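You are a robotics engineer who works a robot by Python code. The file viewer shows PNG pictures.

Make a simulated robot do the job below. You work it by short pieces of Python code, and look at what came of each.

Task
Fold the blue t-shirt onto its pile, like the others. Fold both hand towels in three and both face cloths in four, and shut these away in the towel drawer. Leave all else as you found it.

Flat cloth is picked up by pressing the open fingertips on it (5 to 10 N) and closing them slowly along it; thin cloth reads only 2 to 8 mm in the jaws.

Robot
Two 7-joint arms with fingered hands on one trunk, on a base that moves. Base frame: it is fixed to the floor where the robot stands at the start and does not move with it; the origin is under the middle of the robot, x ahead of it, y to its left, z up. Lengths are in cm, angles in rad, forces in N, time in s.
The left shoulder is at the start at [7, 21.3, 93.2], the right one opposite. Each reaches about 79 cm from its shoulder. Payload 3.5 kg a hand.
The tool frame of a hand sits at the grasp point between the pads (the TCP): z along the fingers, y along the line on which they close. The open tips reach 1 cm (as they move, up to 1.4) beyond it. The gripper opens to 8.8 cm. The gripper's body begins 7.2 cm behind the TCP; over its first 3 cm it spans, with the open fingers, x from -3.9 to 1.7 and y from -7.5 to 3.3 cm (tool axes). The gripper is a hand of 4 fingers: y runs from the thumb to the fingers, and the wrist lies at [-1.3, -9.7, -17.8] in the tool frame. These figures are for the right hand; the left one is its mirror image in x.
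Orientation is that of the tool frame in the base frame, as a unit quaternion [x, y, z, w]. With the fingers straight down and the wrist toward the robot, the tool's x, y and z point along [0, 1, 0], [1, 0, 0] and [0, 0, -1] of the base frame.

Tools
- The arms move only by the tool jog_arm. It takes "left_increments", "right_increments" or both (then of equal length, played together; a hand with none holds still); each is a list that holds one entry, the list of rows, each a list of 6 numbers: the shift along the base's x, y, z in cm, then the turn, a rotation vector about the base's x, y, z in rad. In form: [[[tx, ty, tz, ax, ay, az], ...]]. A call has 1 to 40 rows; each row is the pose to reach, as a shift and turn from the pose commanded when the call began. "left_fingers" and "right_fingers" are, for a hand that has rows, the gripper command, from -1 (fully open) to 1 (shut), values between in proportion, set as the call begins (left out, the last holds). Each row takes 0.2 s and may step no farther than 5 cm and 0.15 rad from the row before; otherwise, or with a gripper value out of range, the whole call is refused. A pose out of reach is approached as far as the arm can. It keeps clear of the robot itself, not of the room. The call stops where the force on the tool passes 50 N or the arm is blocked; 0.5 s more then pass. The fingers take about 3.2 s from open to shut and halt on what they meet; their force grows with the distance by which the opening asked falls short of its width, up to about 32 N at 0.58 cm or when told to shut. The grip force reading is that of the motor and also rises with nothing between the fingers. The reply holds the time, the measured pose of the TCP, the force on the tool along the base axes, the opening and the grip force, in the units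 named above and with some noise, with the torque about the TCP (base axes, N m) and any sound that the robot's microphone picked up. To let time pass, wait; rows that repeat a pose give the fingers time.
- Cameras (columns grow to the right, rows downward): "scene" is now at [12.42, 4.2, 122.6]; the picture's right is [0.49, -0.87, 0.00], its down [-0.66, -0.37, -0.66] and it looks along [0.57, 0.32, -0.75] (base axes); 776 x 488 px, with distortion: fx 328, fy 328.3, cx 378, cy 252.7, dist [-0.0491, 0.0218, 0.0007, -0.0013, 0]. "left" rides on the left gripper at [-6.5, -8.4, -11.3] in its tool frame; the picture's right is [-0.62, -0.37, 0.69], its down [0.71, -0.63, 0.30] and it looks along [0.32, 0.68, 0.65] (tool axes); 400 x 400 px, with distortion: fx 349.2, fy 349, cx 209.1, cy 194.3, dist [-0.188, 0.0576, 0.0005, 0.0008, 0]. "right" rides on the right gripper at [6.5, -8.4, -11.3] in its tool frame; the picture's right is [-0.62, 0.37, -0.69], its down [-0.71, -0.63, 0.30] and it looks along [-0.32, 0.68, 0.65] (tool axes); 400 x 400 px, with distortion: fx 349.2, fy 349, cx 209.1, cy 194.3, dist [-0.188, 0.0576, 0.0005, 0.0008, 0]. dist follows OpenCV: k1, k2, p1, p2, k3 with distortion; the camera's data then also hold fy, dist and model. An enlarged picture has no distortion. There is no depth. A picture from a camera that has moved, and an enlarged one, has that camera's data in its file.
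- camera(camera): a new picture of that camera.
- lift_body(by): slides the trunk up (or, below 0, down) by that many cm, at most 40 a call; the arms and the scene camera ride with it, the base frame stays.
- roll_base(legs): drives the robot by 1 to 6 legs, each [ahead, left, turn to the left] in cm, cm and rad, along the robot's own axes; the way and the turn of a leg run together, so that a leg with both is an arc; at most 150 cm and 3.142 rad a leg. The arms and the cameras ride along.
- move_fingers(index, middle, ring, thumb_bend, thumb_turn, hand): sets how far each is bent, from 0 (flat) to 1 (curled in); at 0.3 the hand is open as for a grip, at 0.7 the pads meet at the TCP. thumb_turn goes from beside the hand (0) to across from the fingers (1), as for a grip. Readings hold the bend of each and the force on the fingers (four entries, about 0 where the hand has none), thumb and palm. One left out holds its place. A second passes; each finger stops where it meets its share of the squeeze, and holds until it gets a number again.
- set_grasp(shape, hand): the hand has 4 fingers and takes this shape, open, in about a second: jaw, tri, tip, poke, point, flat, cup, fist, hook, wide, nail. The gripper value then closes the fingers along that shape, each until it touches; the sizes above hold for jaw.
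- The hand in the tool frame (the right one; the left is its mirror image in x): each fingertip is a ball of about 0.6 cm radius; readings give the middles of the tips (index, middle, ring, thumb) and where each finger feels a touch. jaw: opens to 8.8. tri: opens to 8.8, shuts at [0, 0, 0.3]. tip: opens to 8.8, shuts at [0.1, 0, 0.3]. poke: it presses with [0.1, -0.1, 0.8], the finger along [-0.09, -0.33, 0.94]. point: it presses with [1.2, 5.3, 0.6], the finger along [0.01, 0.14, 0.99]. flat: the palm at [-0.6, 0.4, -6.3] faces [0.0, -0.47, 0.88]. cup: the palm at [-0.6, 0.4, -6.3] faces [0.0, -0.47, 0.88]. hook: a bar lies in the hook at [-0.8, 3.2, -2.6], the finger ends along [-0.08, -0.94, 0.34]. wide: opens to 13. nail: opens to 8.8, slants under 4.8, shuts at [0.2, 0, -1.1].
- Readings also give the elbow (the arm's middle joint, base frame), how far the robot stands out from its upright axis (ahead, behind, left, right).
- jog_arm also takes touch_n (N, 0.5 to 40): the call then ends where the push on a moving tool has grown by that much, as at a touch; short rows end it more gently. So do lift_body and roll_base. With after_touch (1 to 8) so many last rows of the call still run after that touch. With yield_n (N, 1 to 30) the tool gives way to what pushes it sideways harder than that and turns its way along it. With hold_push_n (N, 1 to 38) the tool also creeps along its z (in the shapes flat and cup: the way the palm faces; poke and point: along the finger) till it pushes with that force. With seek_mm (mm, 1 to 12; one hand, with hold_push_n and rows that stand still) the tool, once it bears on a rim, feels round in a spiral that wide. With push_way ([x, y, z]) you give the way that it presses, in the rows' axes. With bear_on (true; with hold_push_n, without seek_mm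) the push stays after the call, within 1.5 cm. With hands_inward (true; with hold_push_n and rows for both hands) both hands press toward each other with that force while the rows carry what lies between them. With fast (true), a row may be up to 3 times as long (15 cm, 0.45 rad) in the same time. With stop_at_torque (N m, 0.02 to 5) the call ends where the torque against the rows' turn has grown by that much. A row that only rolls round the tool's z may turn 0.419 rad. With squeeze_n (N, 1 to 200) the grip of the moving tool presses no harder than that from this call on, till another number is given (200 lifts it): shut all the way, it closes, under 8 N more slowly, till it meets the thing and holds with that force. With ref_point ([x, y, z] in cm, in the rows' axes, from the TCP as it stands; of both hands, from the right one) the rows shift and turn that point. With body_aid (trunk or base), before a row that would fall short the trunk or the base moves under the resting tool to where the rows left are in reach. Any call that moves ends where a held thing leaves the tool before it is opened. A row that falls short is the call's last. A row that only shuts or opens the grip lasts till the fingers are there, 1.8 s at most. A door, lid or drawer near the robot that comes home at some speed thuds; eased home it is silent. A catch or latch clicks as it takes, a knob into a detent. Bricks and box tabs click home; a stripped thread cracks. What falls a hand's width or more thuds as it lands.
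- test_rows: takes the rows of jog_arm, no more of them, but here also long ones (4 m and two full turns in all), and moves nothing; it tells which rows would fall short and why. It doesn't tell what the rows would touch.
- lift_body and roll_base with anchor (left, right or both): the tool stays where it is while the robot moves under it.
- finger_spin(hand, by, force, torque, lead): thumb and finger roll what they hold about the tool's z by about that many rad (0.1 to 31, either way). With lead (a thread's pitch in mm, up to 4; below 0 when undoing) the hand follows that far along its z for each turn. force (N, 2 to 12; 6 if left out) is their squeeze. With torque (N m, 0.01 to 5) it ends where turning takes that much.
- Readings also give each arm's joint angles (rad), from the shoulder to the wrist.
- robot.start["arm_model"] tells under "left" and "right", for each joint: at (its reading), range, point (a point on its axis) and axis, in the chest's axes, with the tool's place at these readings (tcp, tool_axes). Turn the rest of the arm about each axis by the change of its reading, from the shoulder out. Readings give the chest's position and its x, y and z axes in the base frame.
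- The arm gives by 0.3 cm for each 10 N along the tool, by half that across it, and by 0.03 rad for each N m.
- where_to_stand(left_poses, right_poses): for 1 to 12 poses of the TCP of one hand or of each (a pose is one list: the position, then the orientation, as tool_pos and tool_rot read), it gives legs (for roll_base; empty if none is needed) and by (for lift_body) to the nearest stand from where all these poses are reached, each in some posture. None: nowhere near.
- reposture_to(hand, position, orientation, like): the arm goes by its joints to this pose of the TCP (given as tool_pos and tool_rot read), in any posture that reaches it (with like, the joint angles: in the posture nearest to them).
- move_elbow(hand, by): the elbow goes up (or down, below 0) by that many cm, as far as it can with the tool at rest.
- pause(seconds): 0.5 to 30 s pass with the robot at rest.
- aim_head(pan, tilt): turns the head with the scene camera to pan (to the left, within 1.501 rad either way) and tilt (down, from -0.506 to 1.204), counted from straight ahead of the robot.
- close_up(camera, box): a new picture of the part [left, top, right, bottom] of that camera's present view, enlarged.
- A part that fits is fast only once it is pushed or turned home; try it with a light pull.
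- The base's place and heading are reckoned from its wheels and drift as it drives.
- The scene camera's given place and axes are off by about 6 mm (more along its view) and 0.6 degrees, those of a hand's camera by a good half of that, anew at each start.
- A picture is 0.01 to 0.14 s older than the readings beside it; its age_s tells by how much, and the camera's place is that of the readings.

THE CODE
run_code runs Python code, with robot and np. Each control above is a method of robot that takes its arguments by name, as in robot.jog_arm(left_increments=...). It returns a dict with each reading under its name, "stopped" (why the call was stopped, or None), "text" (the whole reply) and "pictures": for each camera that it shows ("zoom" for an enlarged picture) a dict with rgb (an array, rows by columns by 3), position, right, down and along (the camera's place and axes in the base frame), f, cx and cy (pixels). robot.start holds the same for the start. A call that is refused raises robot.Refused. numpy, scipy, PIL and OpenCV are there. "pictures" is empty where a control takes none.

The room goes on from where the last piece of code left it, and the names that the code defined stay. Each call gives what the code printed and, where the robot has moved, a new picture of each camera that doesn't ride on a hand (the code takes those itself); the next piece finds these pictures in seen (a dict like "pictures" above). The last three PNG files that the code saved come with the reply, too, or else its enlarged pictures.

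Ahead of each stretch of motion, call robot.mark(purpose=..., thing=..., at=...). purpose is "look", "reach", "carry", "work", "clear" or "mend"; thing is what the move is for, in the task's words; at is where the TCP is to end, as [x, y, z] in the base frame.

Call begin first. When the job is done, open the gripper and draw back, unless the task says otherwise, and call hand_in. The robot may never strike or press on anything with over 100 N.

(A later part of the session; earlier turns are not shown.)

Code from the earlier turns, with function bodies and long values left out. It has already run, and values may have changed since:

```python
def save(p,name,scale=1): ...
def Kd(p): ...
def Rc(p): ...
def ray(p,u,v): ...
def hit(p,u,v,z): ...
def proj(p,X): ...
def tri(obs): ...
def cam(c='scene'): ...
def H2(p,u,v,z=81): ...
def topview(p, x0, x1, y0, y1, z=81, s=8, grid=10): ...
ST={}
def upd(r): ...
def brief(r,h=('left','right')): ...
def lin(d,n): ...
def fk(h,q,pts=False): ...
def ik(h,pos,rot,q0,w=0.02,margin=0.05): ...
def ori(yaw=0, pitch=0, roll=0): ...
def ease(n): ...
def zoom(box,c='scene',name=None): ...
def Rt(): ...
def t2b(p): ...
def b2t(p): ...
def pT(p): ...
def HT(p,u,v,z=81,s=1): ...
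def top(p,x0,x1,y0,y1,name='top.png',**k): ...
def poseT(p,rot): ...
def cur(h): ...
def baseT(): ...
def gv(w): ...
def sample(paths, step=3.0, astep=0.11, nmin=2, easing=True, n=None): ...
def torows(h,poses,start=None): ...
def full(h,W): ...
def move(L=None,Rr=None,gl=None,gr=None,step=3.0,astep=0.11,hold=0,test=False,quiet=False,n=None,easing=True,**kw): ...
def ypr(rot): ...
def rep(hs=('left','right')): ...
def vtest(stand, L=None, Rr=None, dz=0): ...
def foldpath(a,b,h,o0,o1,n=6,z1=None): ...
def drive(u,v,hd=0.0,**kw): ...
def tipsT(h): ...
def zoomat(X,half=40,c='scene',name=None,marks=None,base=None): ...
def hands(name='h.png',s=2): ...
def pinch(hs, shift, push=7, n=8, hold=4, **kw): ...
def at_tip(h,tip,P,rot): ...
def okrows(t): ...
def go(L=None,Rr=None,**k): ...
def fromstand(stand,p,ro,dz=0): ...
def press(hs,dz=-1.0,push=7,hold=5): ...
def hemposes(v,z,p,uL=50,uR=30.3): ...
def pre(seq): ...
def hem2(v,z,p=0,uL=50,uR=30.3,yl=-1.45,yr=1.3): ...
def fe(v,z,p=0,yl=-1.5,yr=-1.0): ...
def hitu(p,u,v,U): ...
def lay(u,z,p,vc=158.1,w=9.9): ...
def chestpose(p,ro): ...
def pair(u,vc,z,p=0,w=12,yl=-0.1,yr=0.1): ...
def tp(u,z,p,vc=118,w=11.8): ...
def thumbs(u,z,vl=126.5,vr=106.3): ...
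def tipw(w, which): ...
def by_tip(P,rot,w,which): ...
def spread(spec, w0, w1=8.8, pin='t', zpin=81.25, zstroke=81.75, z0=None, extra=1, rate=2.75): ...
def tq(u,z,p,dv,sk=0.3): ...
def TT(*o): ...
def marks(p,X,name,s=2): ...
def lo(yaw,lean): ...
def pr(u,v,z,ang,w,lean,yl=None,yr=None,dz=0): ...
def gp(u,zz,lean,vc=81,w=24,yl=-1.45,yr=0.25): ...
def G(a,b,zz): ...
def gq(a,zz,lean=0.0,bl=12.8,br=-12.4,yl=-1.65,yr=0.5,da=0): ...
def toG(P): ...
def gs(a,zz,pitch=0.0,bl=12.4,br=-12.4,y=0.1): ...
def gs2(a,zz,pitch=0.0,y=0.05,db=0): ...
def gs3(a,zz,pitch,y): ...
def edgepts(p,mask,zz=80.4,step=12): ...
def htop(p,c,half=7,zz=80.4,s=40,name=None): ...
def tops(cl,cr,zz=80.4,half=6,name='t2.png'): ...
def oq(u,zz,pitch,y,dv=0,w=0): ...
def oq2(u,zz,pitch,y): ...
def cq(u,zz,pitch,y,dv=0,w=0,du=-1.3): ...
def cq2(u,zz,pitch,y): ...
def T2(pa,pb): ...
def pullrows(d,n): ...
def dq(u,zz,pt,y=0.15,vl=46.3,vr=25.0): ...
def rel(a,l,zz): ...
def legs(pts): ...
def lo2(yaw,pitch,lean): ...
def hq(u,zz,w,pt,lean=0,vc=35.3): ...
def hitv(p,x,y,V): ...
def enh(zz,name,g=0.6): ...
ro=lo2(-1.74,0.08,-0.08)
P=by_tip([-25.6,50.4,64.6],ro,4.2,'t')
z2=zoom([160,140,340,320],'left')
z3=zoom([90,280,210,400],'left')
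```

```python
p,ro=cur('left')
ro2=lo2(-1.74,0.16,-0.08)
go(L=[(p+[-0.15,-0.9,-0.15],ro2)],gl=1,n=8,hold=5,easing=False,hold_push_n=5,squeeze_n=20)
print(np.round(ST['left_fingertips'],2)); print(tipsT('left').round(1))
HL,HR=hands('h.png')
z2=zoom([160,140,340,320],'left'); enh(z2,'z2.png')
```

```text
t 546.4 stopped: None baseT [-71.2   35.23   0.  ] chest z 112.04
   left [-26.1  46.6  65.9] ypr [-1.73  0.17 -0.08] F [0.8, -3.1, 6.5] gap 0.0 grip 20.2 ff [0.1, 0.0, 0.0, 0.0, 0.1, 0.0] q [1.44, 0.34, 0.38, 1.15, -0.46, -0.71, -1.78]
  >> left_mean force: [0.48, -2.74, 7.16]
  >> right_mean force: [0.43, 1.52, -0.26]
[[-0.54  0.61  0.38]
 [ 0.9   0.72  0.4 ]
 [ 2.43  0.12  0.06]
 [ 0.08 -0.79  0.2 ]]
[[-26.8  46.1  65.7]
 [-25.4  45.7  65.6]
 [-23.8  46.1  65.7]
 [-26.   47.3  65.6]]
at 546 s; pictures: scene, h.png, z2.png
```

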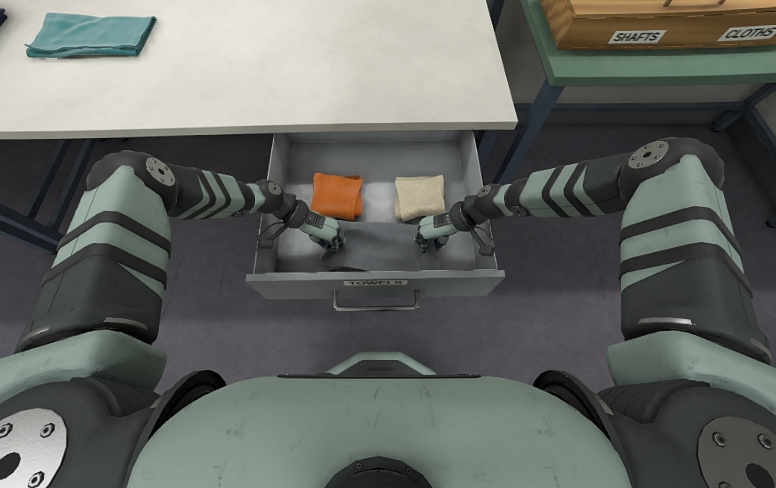

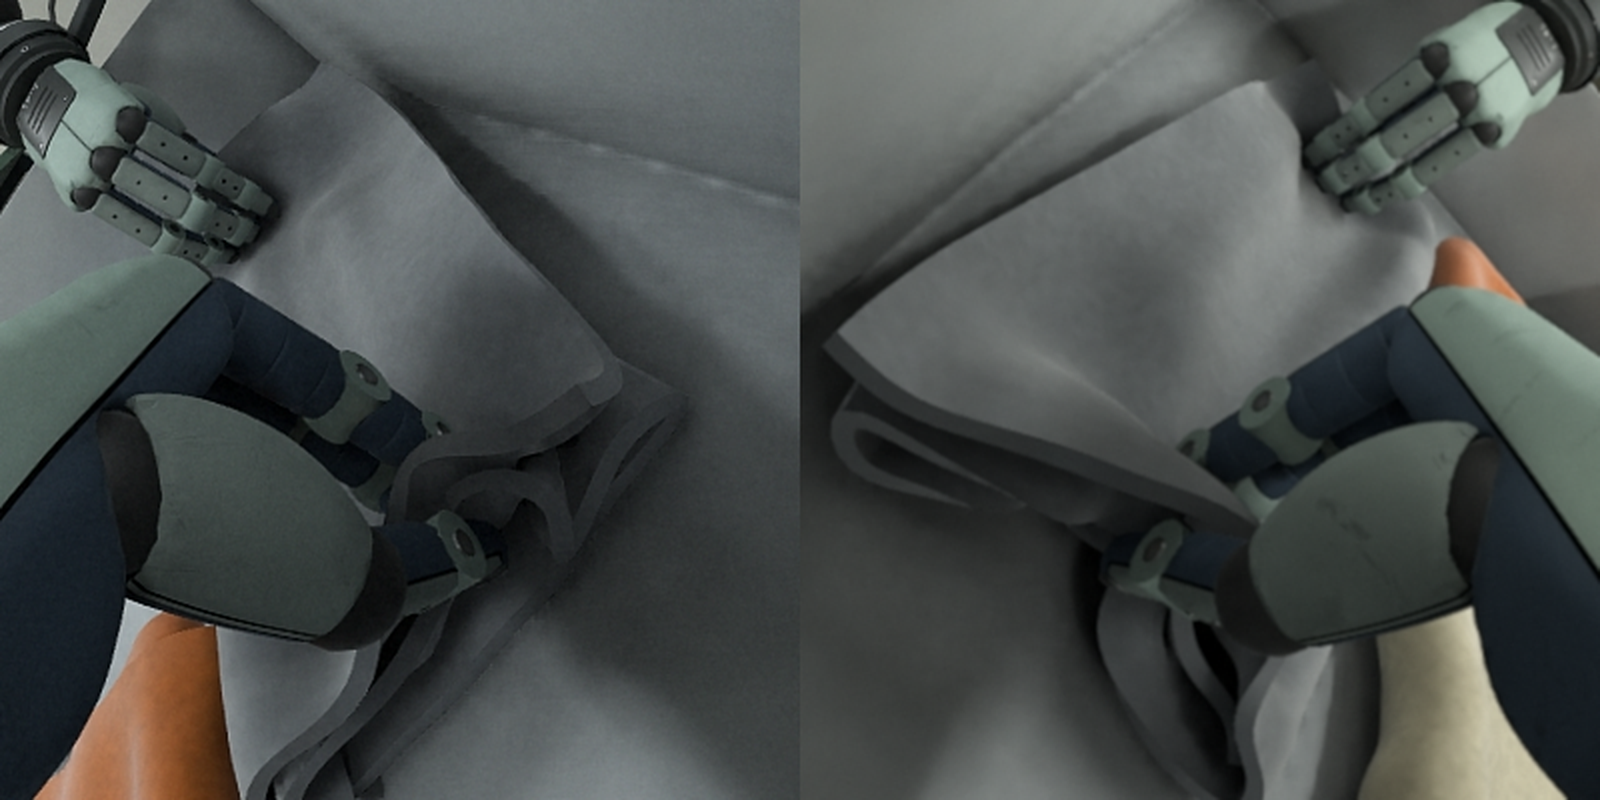

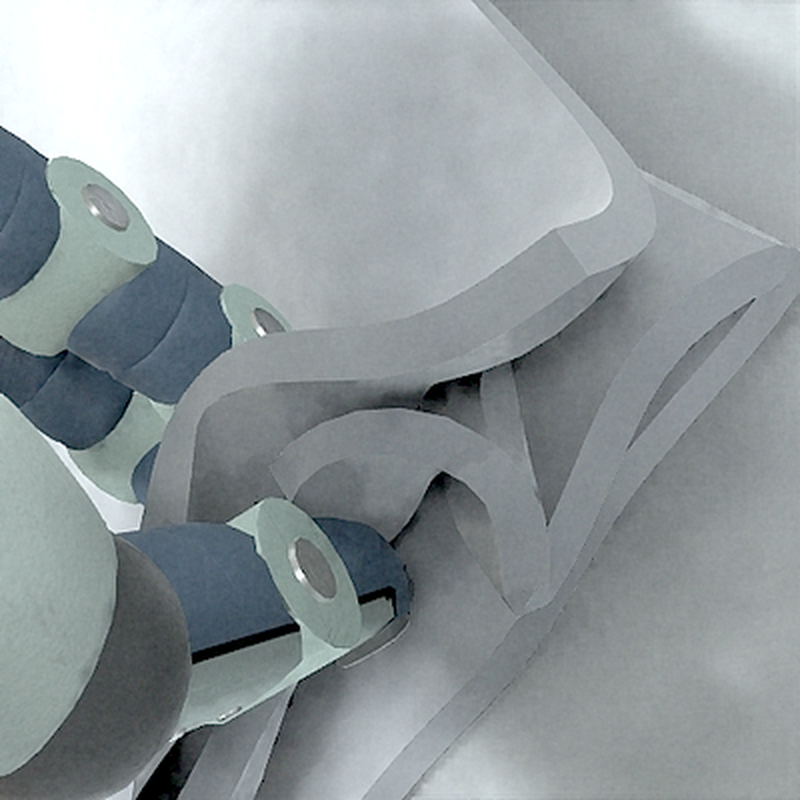

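```python
p,ro=cur('left')
ro2=lo2(-1.76,0.08,-0.1)
go(L=[([-26.3,47.0,68.5],ro2),([-27.5,47.2,72.0],ro2)],step=1.2)
print(np.round(ST['left_fingertips'],2))
HL,HR=hands('h.png')
z2=zoom([130,130,400,400],'left'); enh(z2,'z2.png')
z=zoom([290,190,470,300],'scene'); enh(z,'z1.png')
```

```text
t 548.1 stopped: None baseT [-71.2   35.23   0.  ] chest z 112.04
   left [-27.6  47.3  71.7] ypr [-1.75  0.1  -0.11] F [0.4, -4.7, -1.2] gap 0.0 grip 20.2 ff [0.0, 0.0, 0.0, 0.0, 0.0, 0.0] q [1.71, 0.33, 0.27, 1.44, -0.4, -0.64, -1.77]
[[-0.54  0.61  0.38]
 [ 0.9   0.72  0.4 ]
 [ 2.33 -0.12 -0.02]
 [ 0.08 -0.79  0.2 ]]
at 548 s; pictures: scene, h.png, z2.png, z1.png
```

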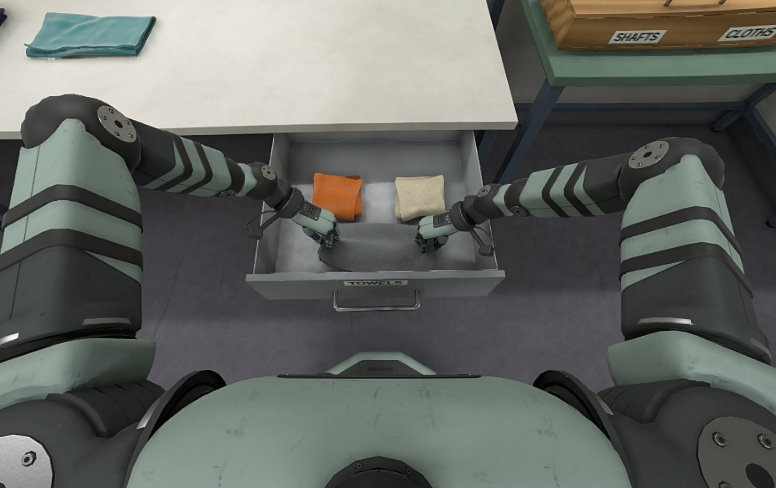

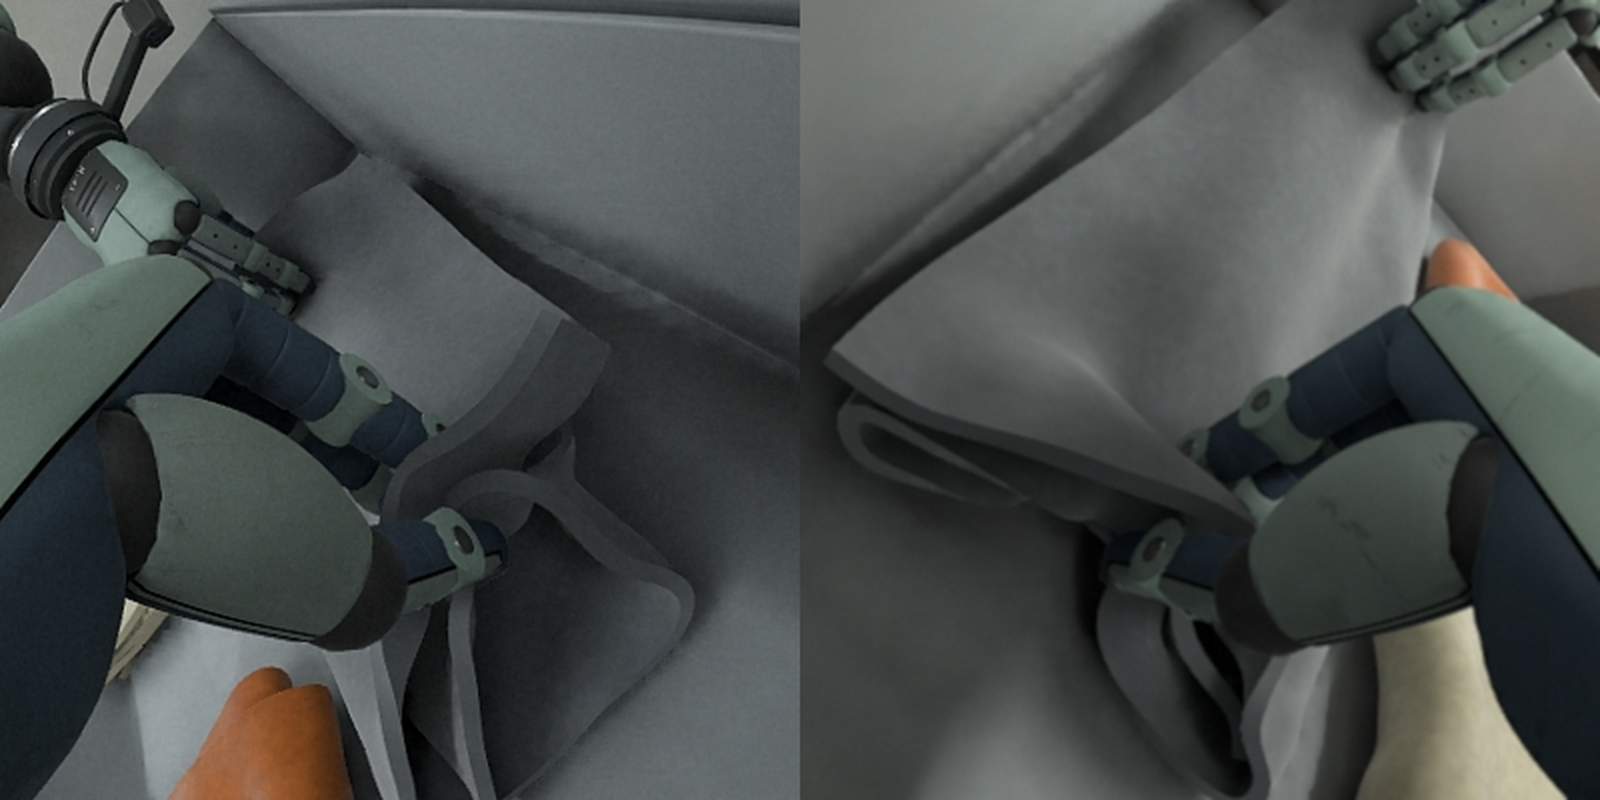

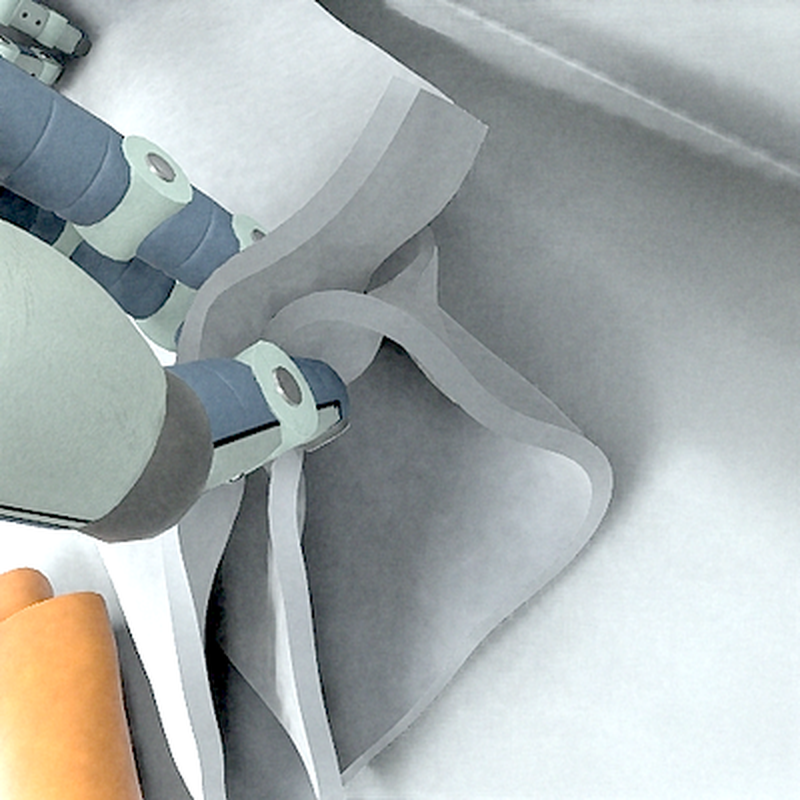

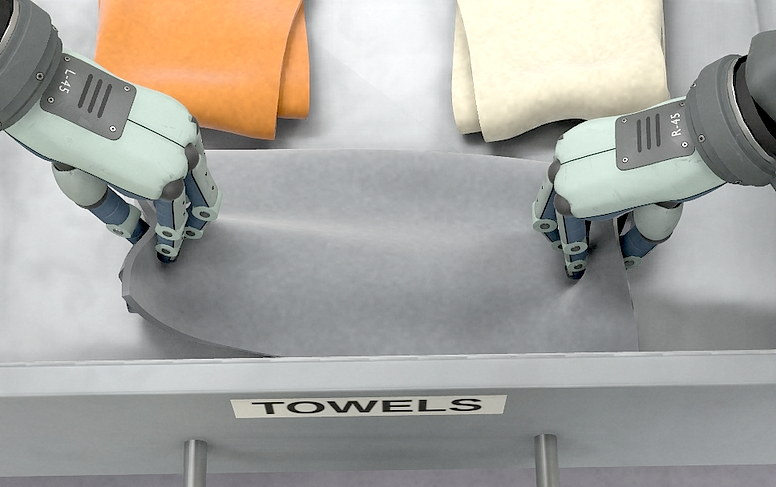

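```python
for nm,(x,y) in (('crease',(692,605)),('crease floor',(670,650)),('bottom',(600,715)),('bottom2',(520,790)),('wall mid',(610,550)),('wall top',(520,480)),('hem corner',(610,347)),('inner far',(490,795)),('top far',(410,795))):
    print(nm,[hitv(HL,x,y,V).tolist() for V in (47.5,48.5,49.5)])
for yaw,pt,lean in((-1.8,0.05,-0.2),(-1.85,0.05,-0.22),(-1.8,0.08,-0.15)):
    ro=lo2(yaw,pt,lean); print(yaw,lean,'cam off',(ro@np.array([-6.5,-8.4,-11.3])).round(1))
```

```text
crease [[-28.6, 47.5, 60.2], [-28.9, 48.5, 62.4], [-29.1, 49.5, 64.7]]
crease floor [[-26.9, 47.5, 59.1], [-27.3, 48.5, 61.4], [-27.8, 49.5, 63.7]]
bottom [[-23.7, 47.5, 59.5], [-24.4, 48.5, 61.8], [-25.1, 49.5, 64.1]]
bottom2 [[-19.6, 47.5, 59.8], [-20.7, 48.5, 62.0], [-21.9, 49.5, 64.3]]
wall mid [[-28.9, 47.5, 66.3], [-29.1, 48.5, 67.9], [-29.3, 49.5, 69.6]]
wall top [[-29.1, 47.5, 70.9], [-29.3, 48.5, 72.1], [-29.5, 49.5, 73.3]]
hem corner [[-32.6, 47.5, 71.5], [-32.5, 48.5, 72.6], [-32.3, 49.5, 73.7]]
inner far [[-19.2, 47.5, 61.1], [-20.4, 48.5, 63.2], [-21.5, 49.5, 65.3]]
top far [[-19.0, 47.5, 65.1], [-20.2, 48.5, 66.8], [-21.4, 49.5, 68.5]]
-1.8 -0.2 cam off [-2.1 10.2 11.5]
-1.85 -0.22 cam off [-1.3 10.4 11.4]
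-1.8 -0.15 cam off [-2.6 10.5 11.1]
at 548 s; pictures: none, as the robot has not moved
```

```python
ro2=lo2(-1.8,0.06,-0.2)
robot.mark(purpose='mend',thing='grey hand towel',at=list(t2b([-31.8,47,68.0])))
go(L=[([-30.2,47.0,71.4],ro2),([-31.8,46.9,69.8],ro2),([-31.8,46.9,68.0],ro2)],step=1.2,touch_n=10)
HL,HR=hands('h.png')
z2=zoom([130,100,400,370],'left'); enh(z2,'z2.png')
z=zoom([290,190,470,300],'scene'); enh(z,'z1.png')
```

```text
t 551.6 stopped: None baseT [-71.2   35.23   0.  ] chest z 112.04
   left [-31.7  47.   68. ] ypr [-1.78  0.1  -0.19] F [0.5, -2.4, 0.0] gap 0.0 grip 20.4 ff [0.1, 0.0, 0.1, 0.1, 0.1, 0.0] q [1.61, 0.3, 0.25, 1.43, -0.4, -0.64, -1.78]
at 552 s; pictures: scene, h.png, z2.png, z1.png
```

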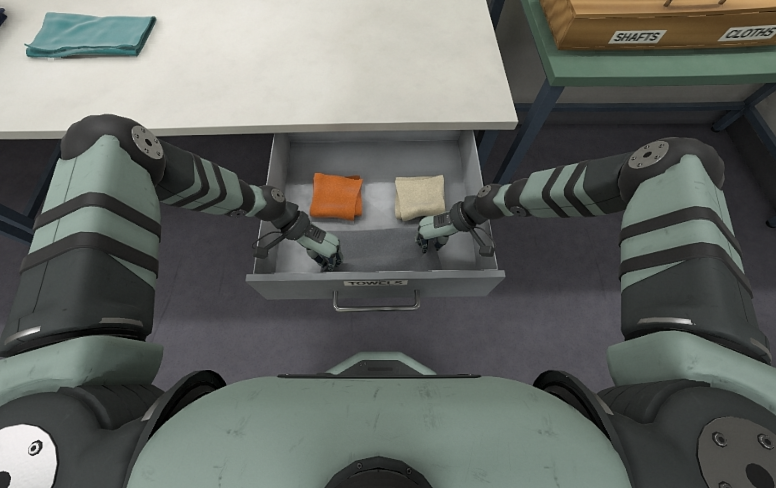

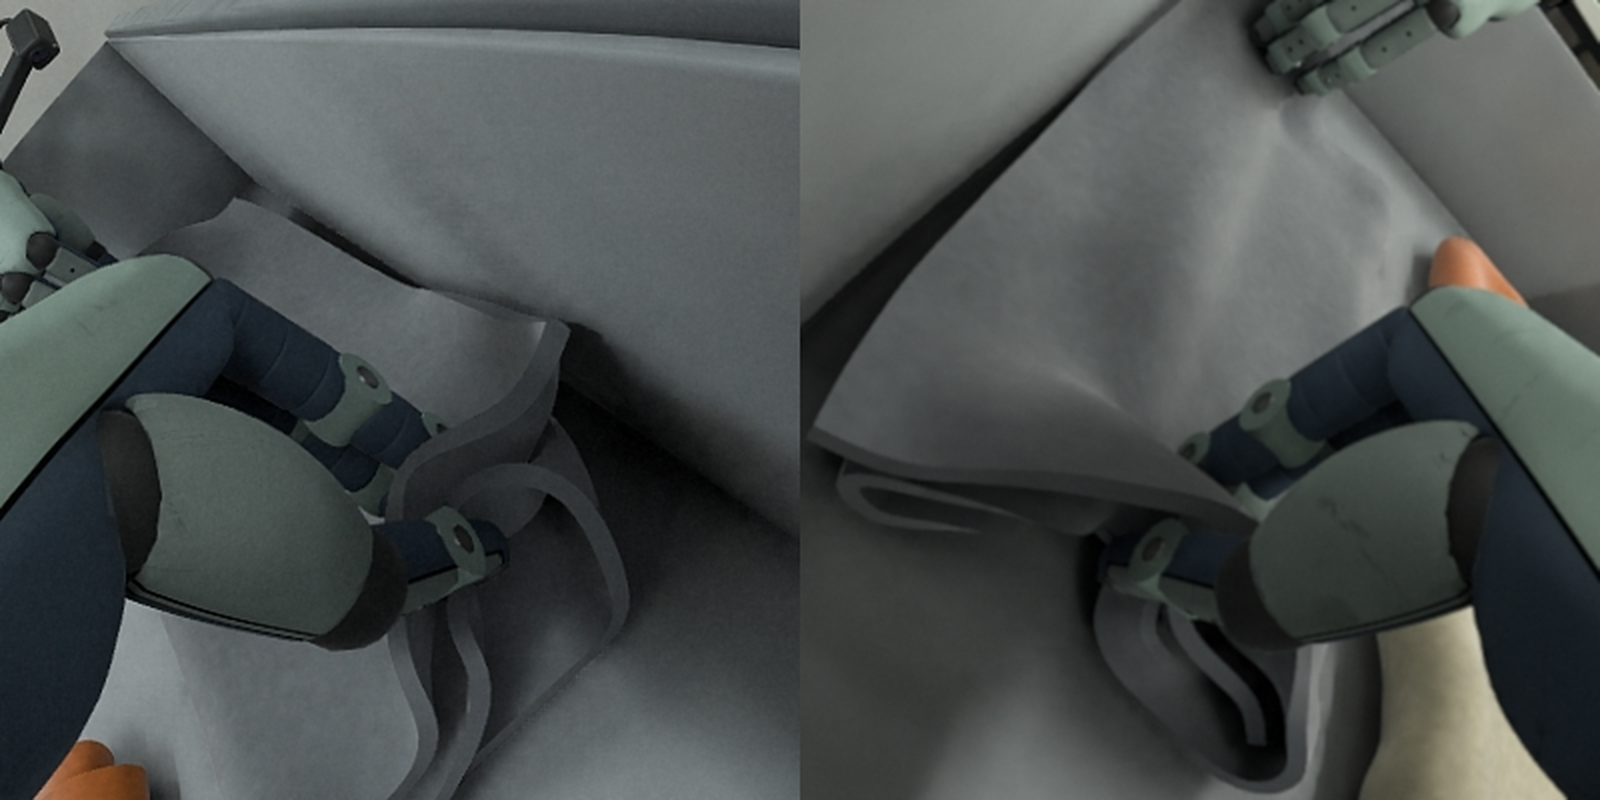

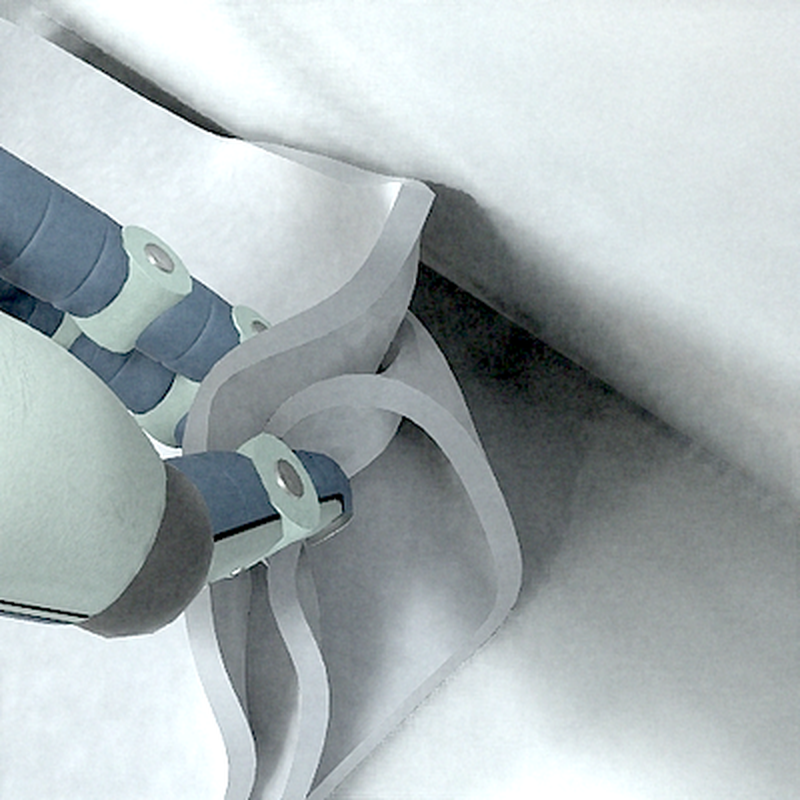

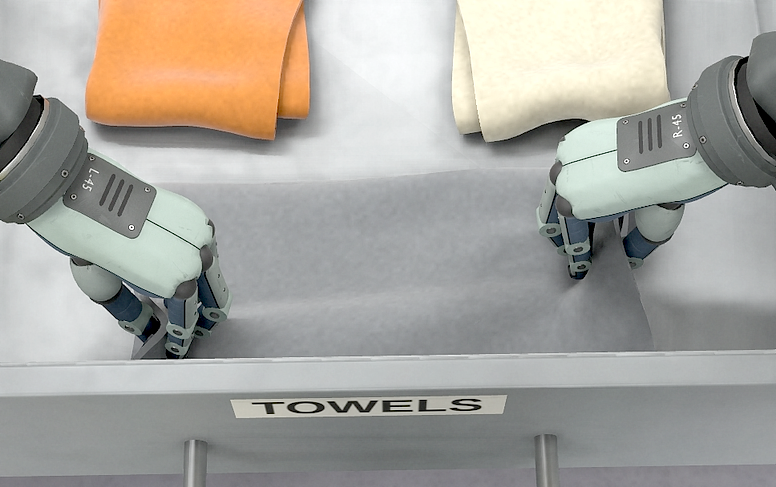

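```python
ro2=lo2(-1.8,0.06,-0.2); ro3=lo2(-1.72,0.06,-0.15)
go(L=[([-31.7,47.1,66.9],ro2),([-30.3,47.3,66.3],ro3)],step=0.8,touch_n=8)
HL,HR=hands('h.png')
z2=zoom([130,100,400,370],'left'); enh(z2,'z2.png')
z=zoom([290,190,470,300],'scene'); enh(z,'z1.png')
```

```text
t 553.2 stopped: None baseT [-71.2   35.23   0.  ] chest z 112.05
   left [-30.4  47.3  66.4] ypr [-1.71  0.08 -0.15] F [-0.1, -3.4, 2.4] gap 0.0 grip 19.8 ff [0.0, 0.0, 0.0, 0.0, 0.0, 0.0] q [1.57, 0.31, 0.26, 1.39, -0.41, -0.57, -1.77]
at 553 s; pictures: scene, h.png, z2.png, z1.png
```

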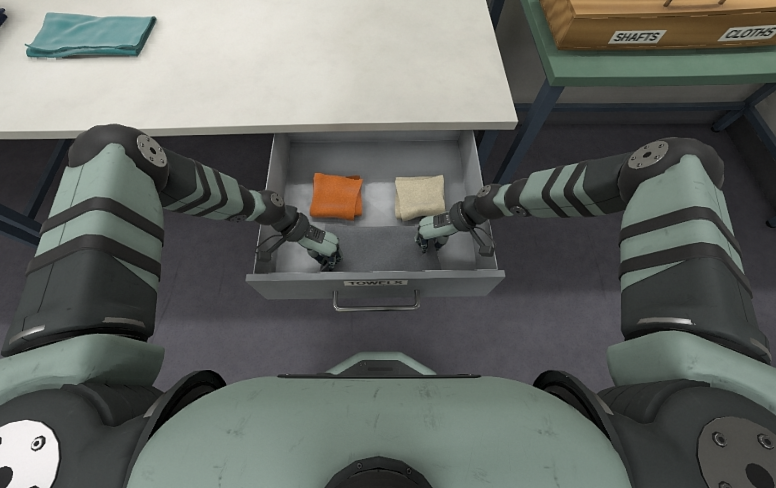

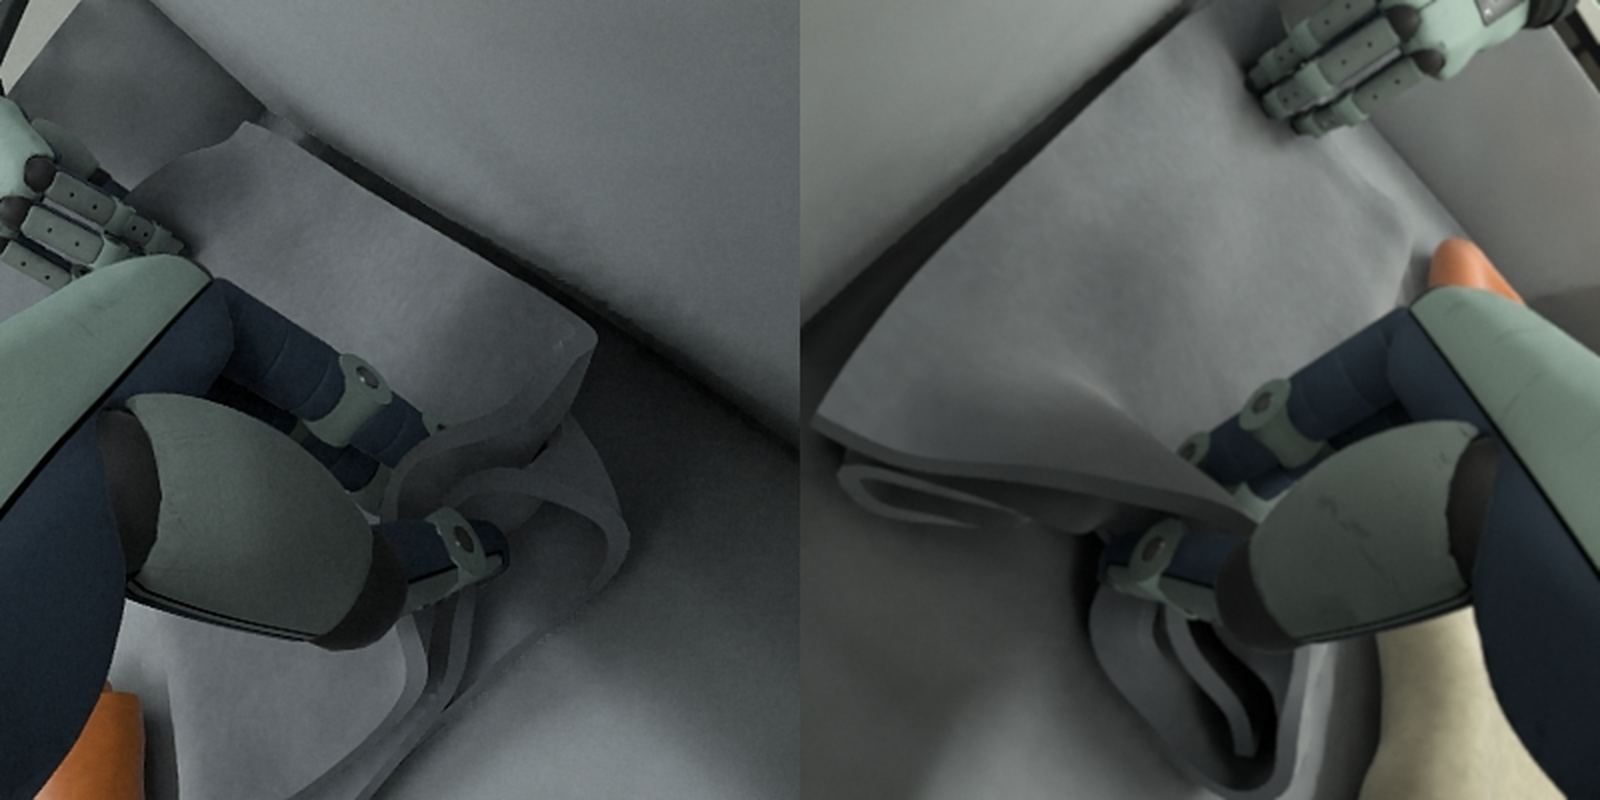

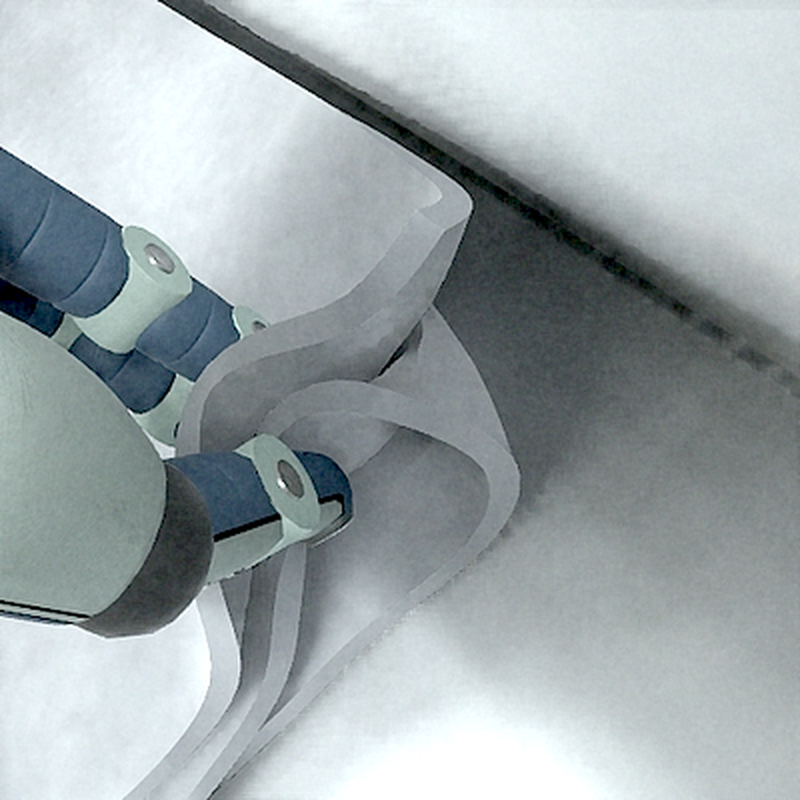

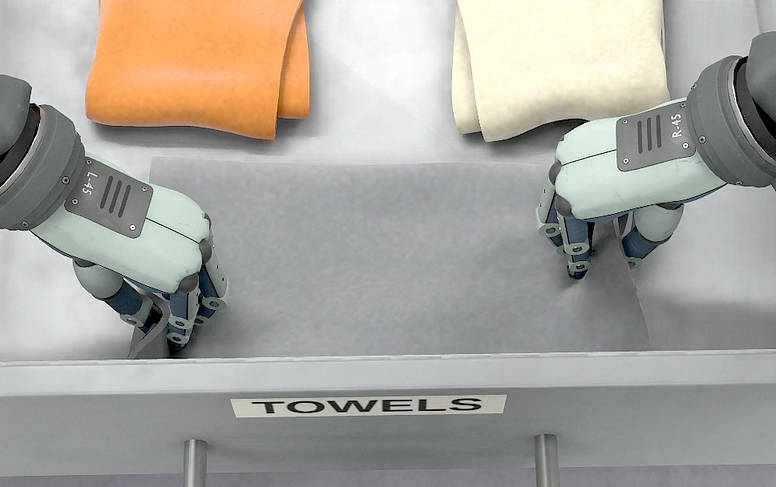

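```python
robot.mark(purpose='clear',thing='grey hand towel',at=list(t2b([-28,48.8,74])))
rl=lo2(-1.7,0.02,-0.14); rr=lo2(1.52,0.03,-0.1)
go(L=[([-30.2,48.7,66.9],rl)],Rr=[([-26.8,22.6,67.3],rr)],gl=gv(4.2),gr=gv(4.2),n=8,easing=False)
go(L=[([-29.8,49.2,69.5],rl),([-27,49.3,76],lo2(-1.62,0.1,-0.05))],Rr=[([-26.6,22.0,70],rr),([-25.5,21.8,76],lo2(1.57,0.1,-0.05))],step=2.0)
HL,HR=hands('h.png')
z=zoom([290,190,470,300],'scene'); enh(z,'z1.png')
```

```text
t 555.2 stopped: None baseT [-71.2   35.23   0.  ] chest z 112.04
   left [-30.2  48.8  66.8] ypr [-1.69  0.03 -0.14] F [0.1, 0.0, 0.1] gap 4.22 grip 0.0 ff [0.1, 0.1, 0.1, 0.1, 0.0, 0.1] q [1.62, 0.32, 0.23, 1.44, -0.39, -0.53, -1.77]
   right [-26.7  22.5  67.3] ypr [1.52 0.02 0.1 ] F [0.2, -0.1, -0.2] gap 4.19 grip 0.0 ff [0.0, 0.0, 0.0, 0.0, 0.1, 0.0] q [1.57, 0.46, 0.5, 1.44, -0.11, -0.45, -1.83]
t 556.8 stopped: None baseT [-71.2   35.23   0.  ] chest z 112.01
   left [-27.   49.3  76.1] ypr [-1.62  0.1  -0.05] F [0.1, 0.1, -0.1] gap 4.22 grip 0.0 ff [0.1, 0.0, 0.0, 0.1, 0.1, 0.0] q [1.89, 0.44, 0.22, 1.64, -0.39, -0.52, -1.76]
   right [-25.6  21.7  76.1] ypr [1.57 0.09 0.05] F [0.0, -0.3, -0.3] gap 4.19 grip 0.0 ff [0.0, 0.0, 0.1, 0.0, 0.1, 0.0] q [1.83, 0.56, 0.46, 1.62, -0.11, -0.52, -1.85]
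at 557 s; pictures: scene, h.png, z1.png
```

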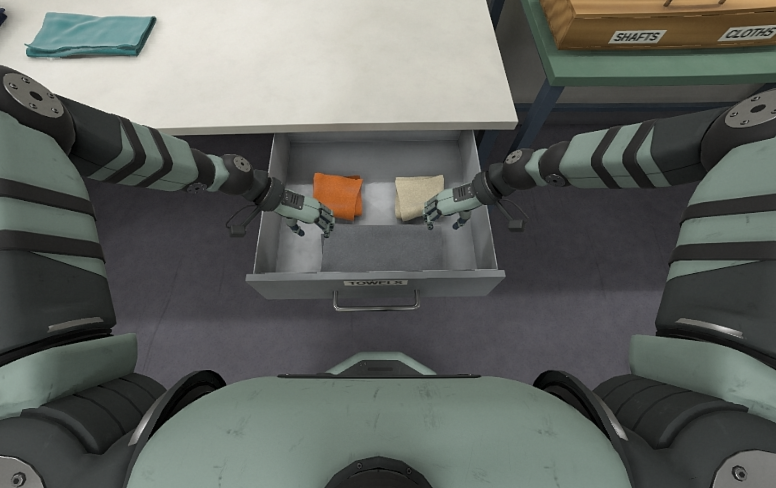

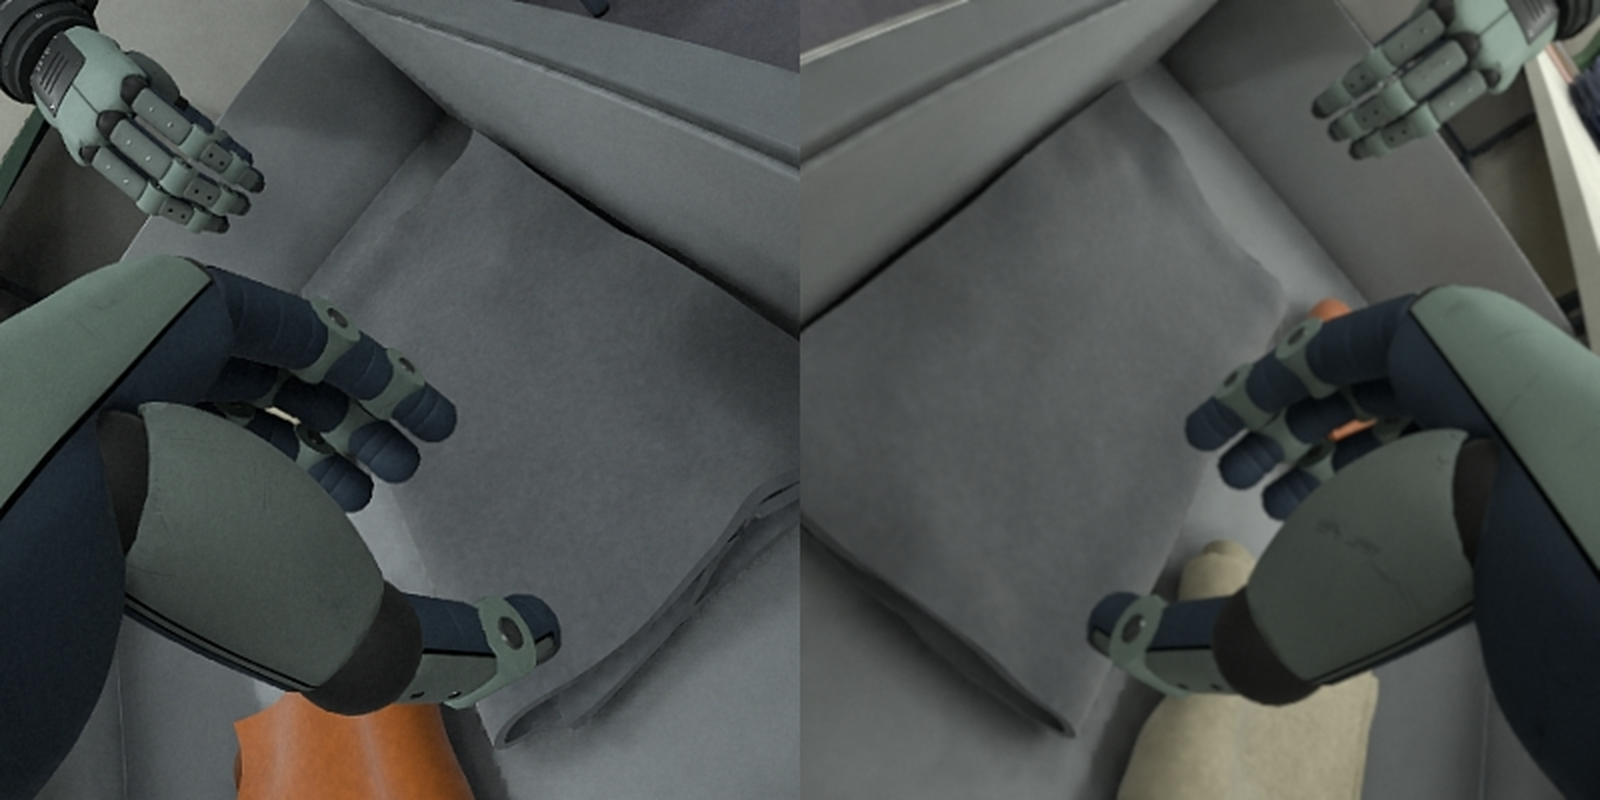

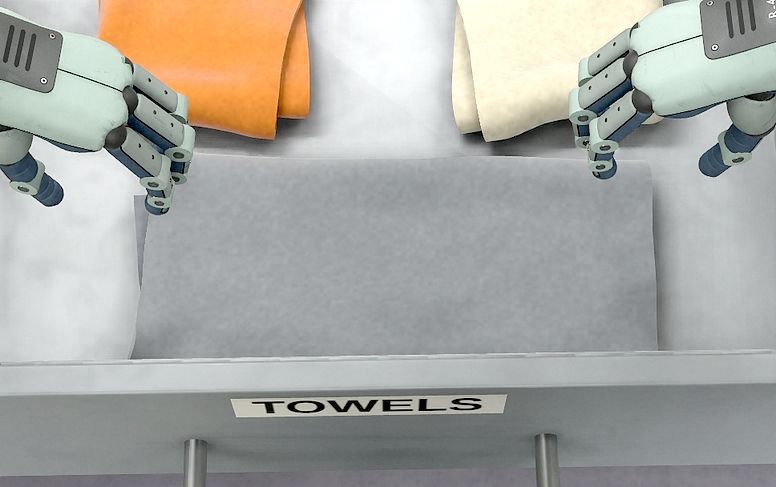

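```python
print('grey far-left',HT(HL,503,745,65,2),'far-right',HT(HR,1075-800,735,65,2),'near-right',HT(HL,472,130,65.5,2),'near-left',HT(HR,1122-800,82,65.5,2))
b=baseT()
robot.mark(purpose='reach',thing='teal hand towel',at=list(t2b([28,131,90])))
Lp,Rp=hq(b[0]+43,90,31,0.25,0,vc=b[1])
go(L=[Lp],Rr=[Rp],step=3.0)
r=upd(robot.roll_base(legs=legs([(-56,80,0),(-15,116,0)]))); rep()
HL,HR=hands('h.png')
```

```text
grey far-left [-18.8  49.   65. ] far-right [-19.8  20.5  65. ] near-right [-35.5  18.7  65.5] near-left [-36.4  52.3  65.5]
t 558.5 stopped: None baseT [-71.2   35.23   0.  ] chest z 111.96
   left [-28.2  50.7  90. ] ypr [-1.57  0.25 -0.  ] F [-0.4, 0.1, -0.4] gap 4.22 grip 0.0 ff [0.1, 0.0, 0.0, 0.0, 0.0, 0.0] q [2.32, 0.63, 0.12, 1.91, -0.41, -0.63, -1.69]
   right [-28.2  19.7  89.9] ypr [ 1.57  0.25 -0.  ] F [0.4, -0.9, -0.4] gap 4.19 grip 0.0 ff [0.0, 0.0, 0.1, 0.0, 0.1, 0.1] q [2.26, 0.83, 0.39, 1.93, -0.04, -0.65, -1.84]
t 564.5 stopped: None baseT [-14.59 117.04  -0.  ] chest z 111.95
   left [ 28.8 132.6  89.9] ypr [-1.57  0.25 -0.  ] F [-0.1, 0.0, -0.1] gap 4.22 grip 0.0 ff [0.0, 0.1, 0.0, 0.1, 0.0, 0.1] q [2.32, 0.63, 0.12, 1.92, -0.41, -0.63, -1.69]
   right [ 28.7 101.6  89.9] ypr [ 1.57  0.25 -0.  ] F [0.4, -0.3, -0.3] gap 4.19 grip 0.0 ff [0.1, 0.1, 0.0, 0.0, 0.0, 0.0] q [2.26, 0.83, 0.39, 1.92, -0.04, -0.65, -1.84]
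at 564 s; pictures: scene, h.png
```

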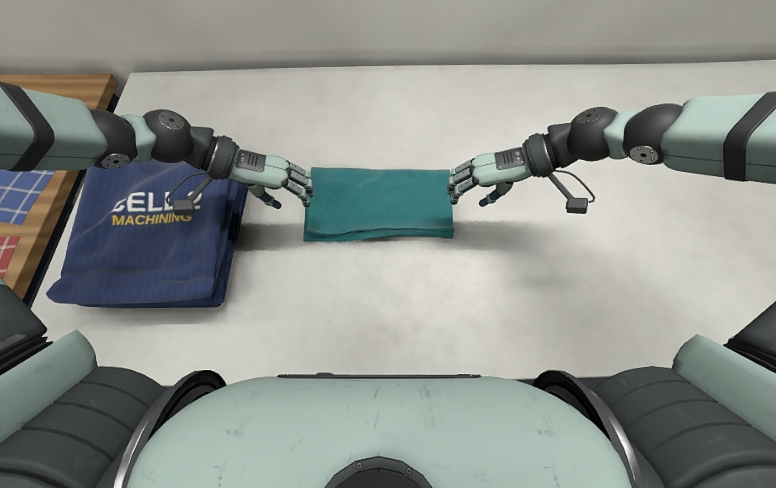

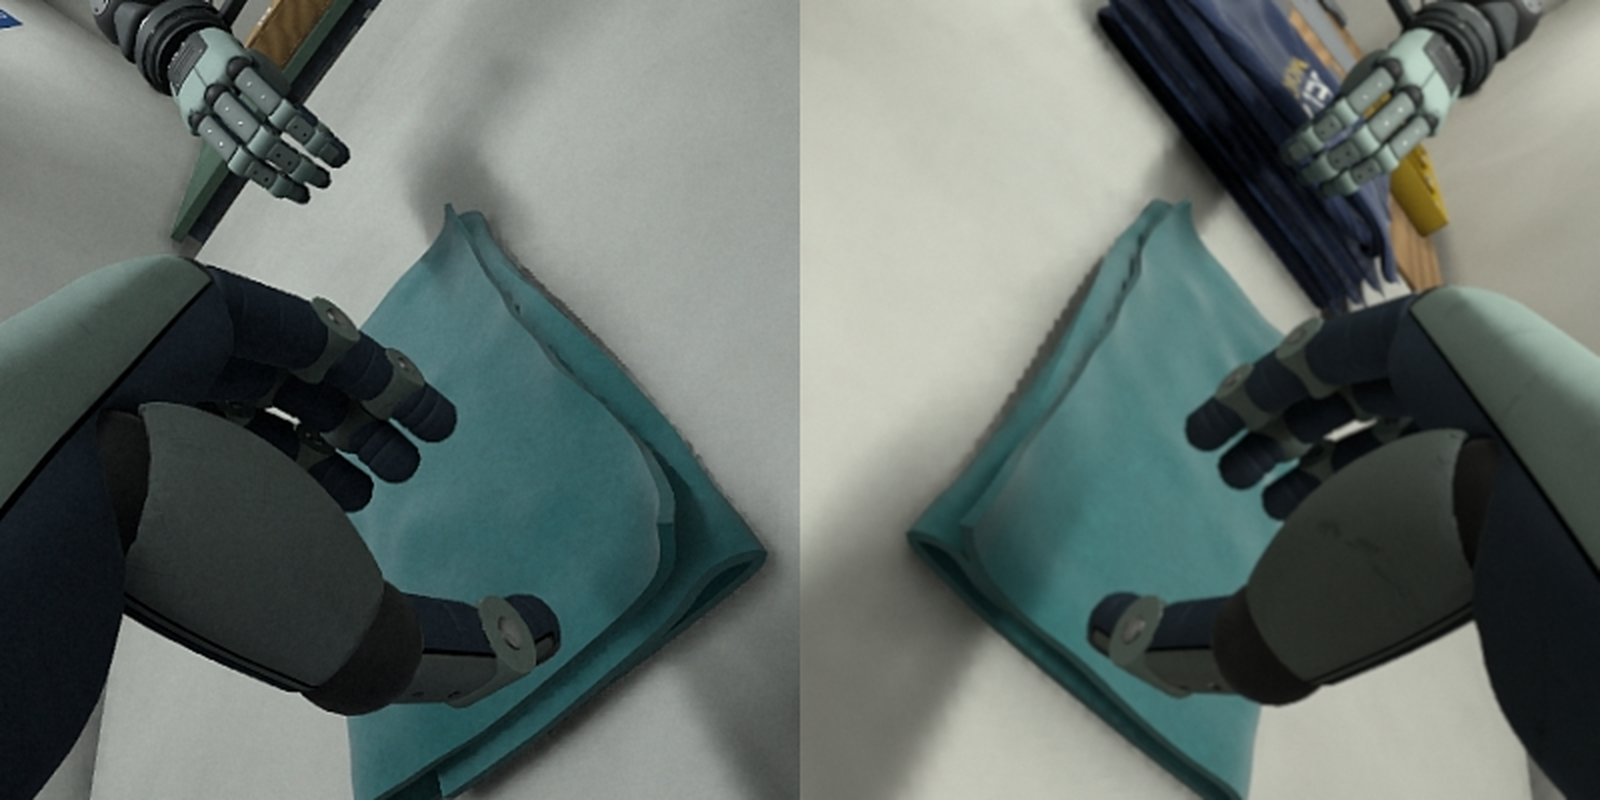

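```python
tops((31,130),(31,102),zz=80.5,half=8)
z2=zoom([270,200,400,330],'left'); enh(z2,'z2.png')
z3=zoom([30,220,160,350],'right'); enh(z3,'z3.png')
for nm,p,(x,y) in (('L nearfold',HL,(765,555)),('L hem corner',HL,(672,522)),('L bottom',HL,(600,700)),('R nearfold',HR,(108,540)),('R hem',HR,(160,522)),('R bottom',HR,(280,690)),('R hem from L',HL,(447,205)),('L hem from R',HR,(390,203))):
    print(nm,[HT(p,x,y,q,2).tolist() for q in (80.3,81.5,83)])
print(pT(HL)['position'],pT(HR)['position'])
```

```text
L nearfold [[25.6, 132.4, 80.3], [25.3, 133.1, 81.5], [25.1, 134.0, 83.0]]
L hem corner [[27.3, 129.3, 80.3], [27.0, 130.2, 81.5], [26.6, 131.3, 83.0]]
L bottom [[32.4, 132.6, 80.3], [31.7, 133.3, 81.5], [30.9, 134.2, 83.0]]
R nearfold [[26.1, 103.0, 80.3], [25.8, 102.2, 81.5], [25.5, 101.2, 83.0]]
R hem [[27.1, 104.8, 80.3], [26.8, 103.9, 81.5], [26.4, 102.8, 83.0]]
R bottom [[33.7, 102.8, 80.3], [33.0, 102.1, 81.5], [32.0, 101.1, 83.0]]
R hem from L [[27.4, 96.5, 80.3], [27.1, 99.5, 81.5], [26.7, 103.4, 83.0]]
L hem from R [[27.5, 138.3, 80.3], [27.2, 135.2, 81.5], [26.7, 131.3, 83.0]]
[ 22.23 143.52  98.71] [22.06 90.68 98.72]
at 564 s; pictures: t2.png, z2.png, z3.png
```

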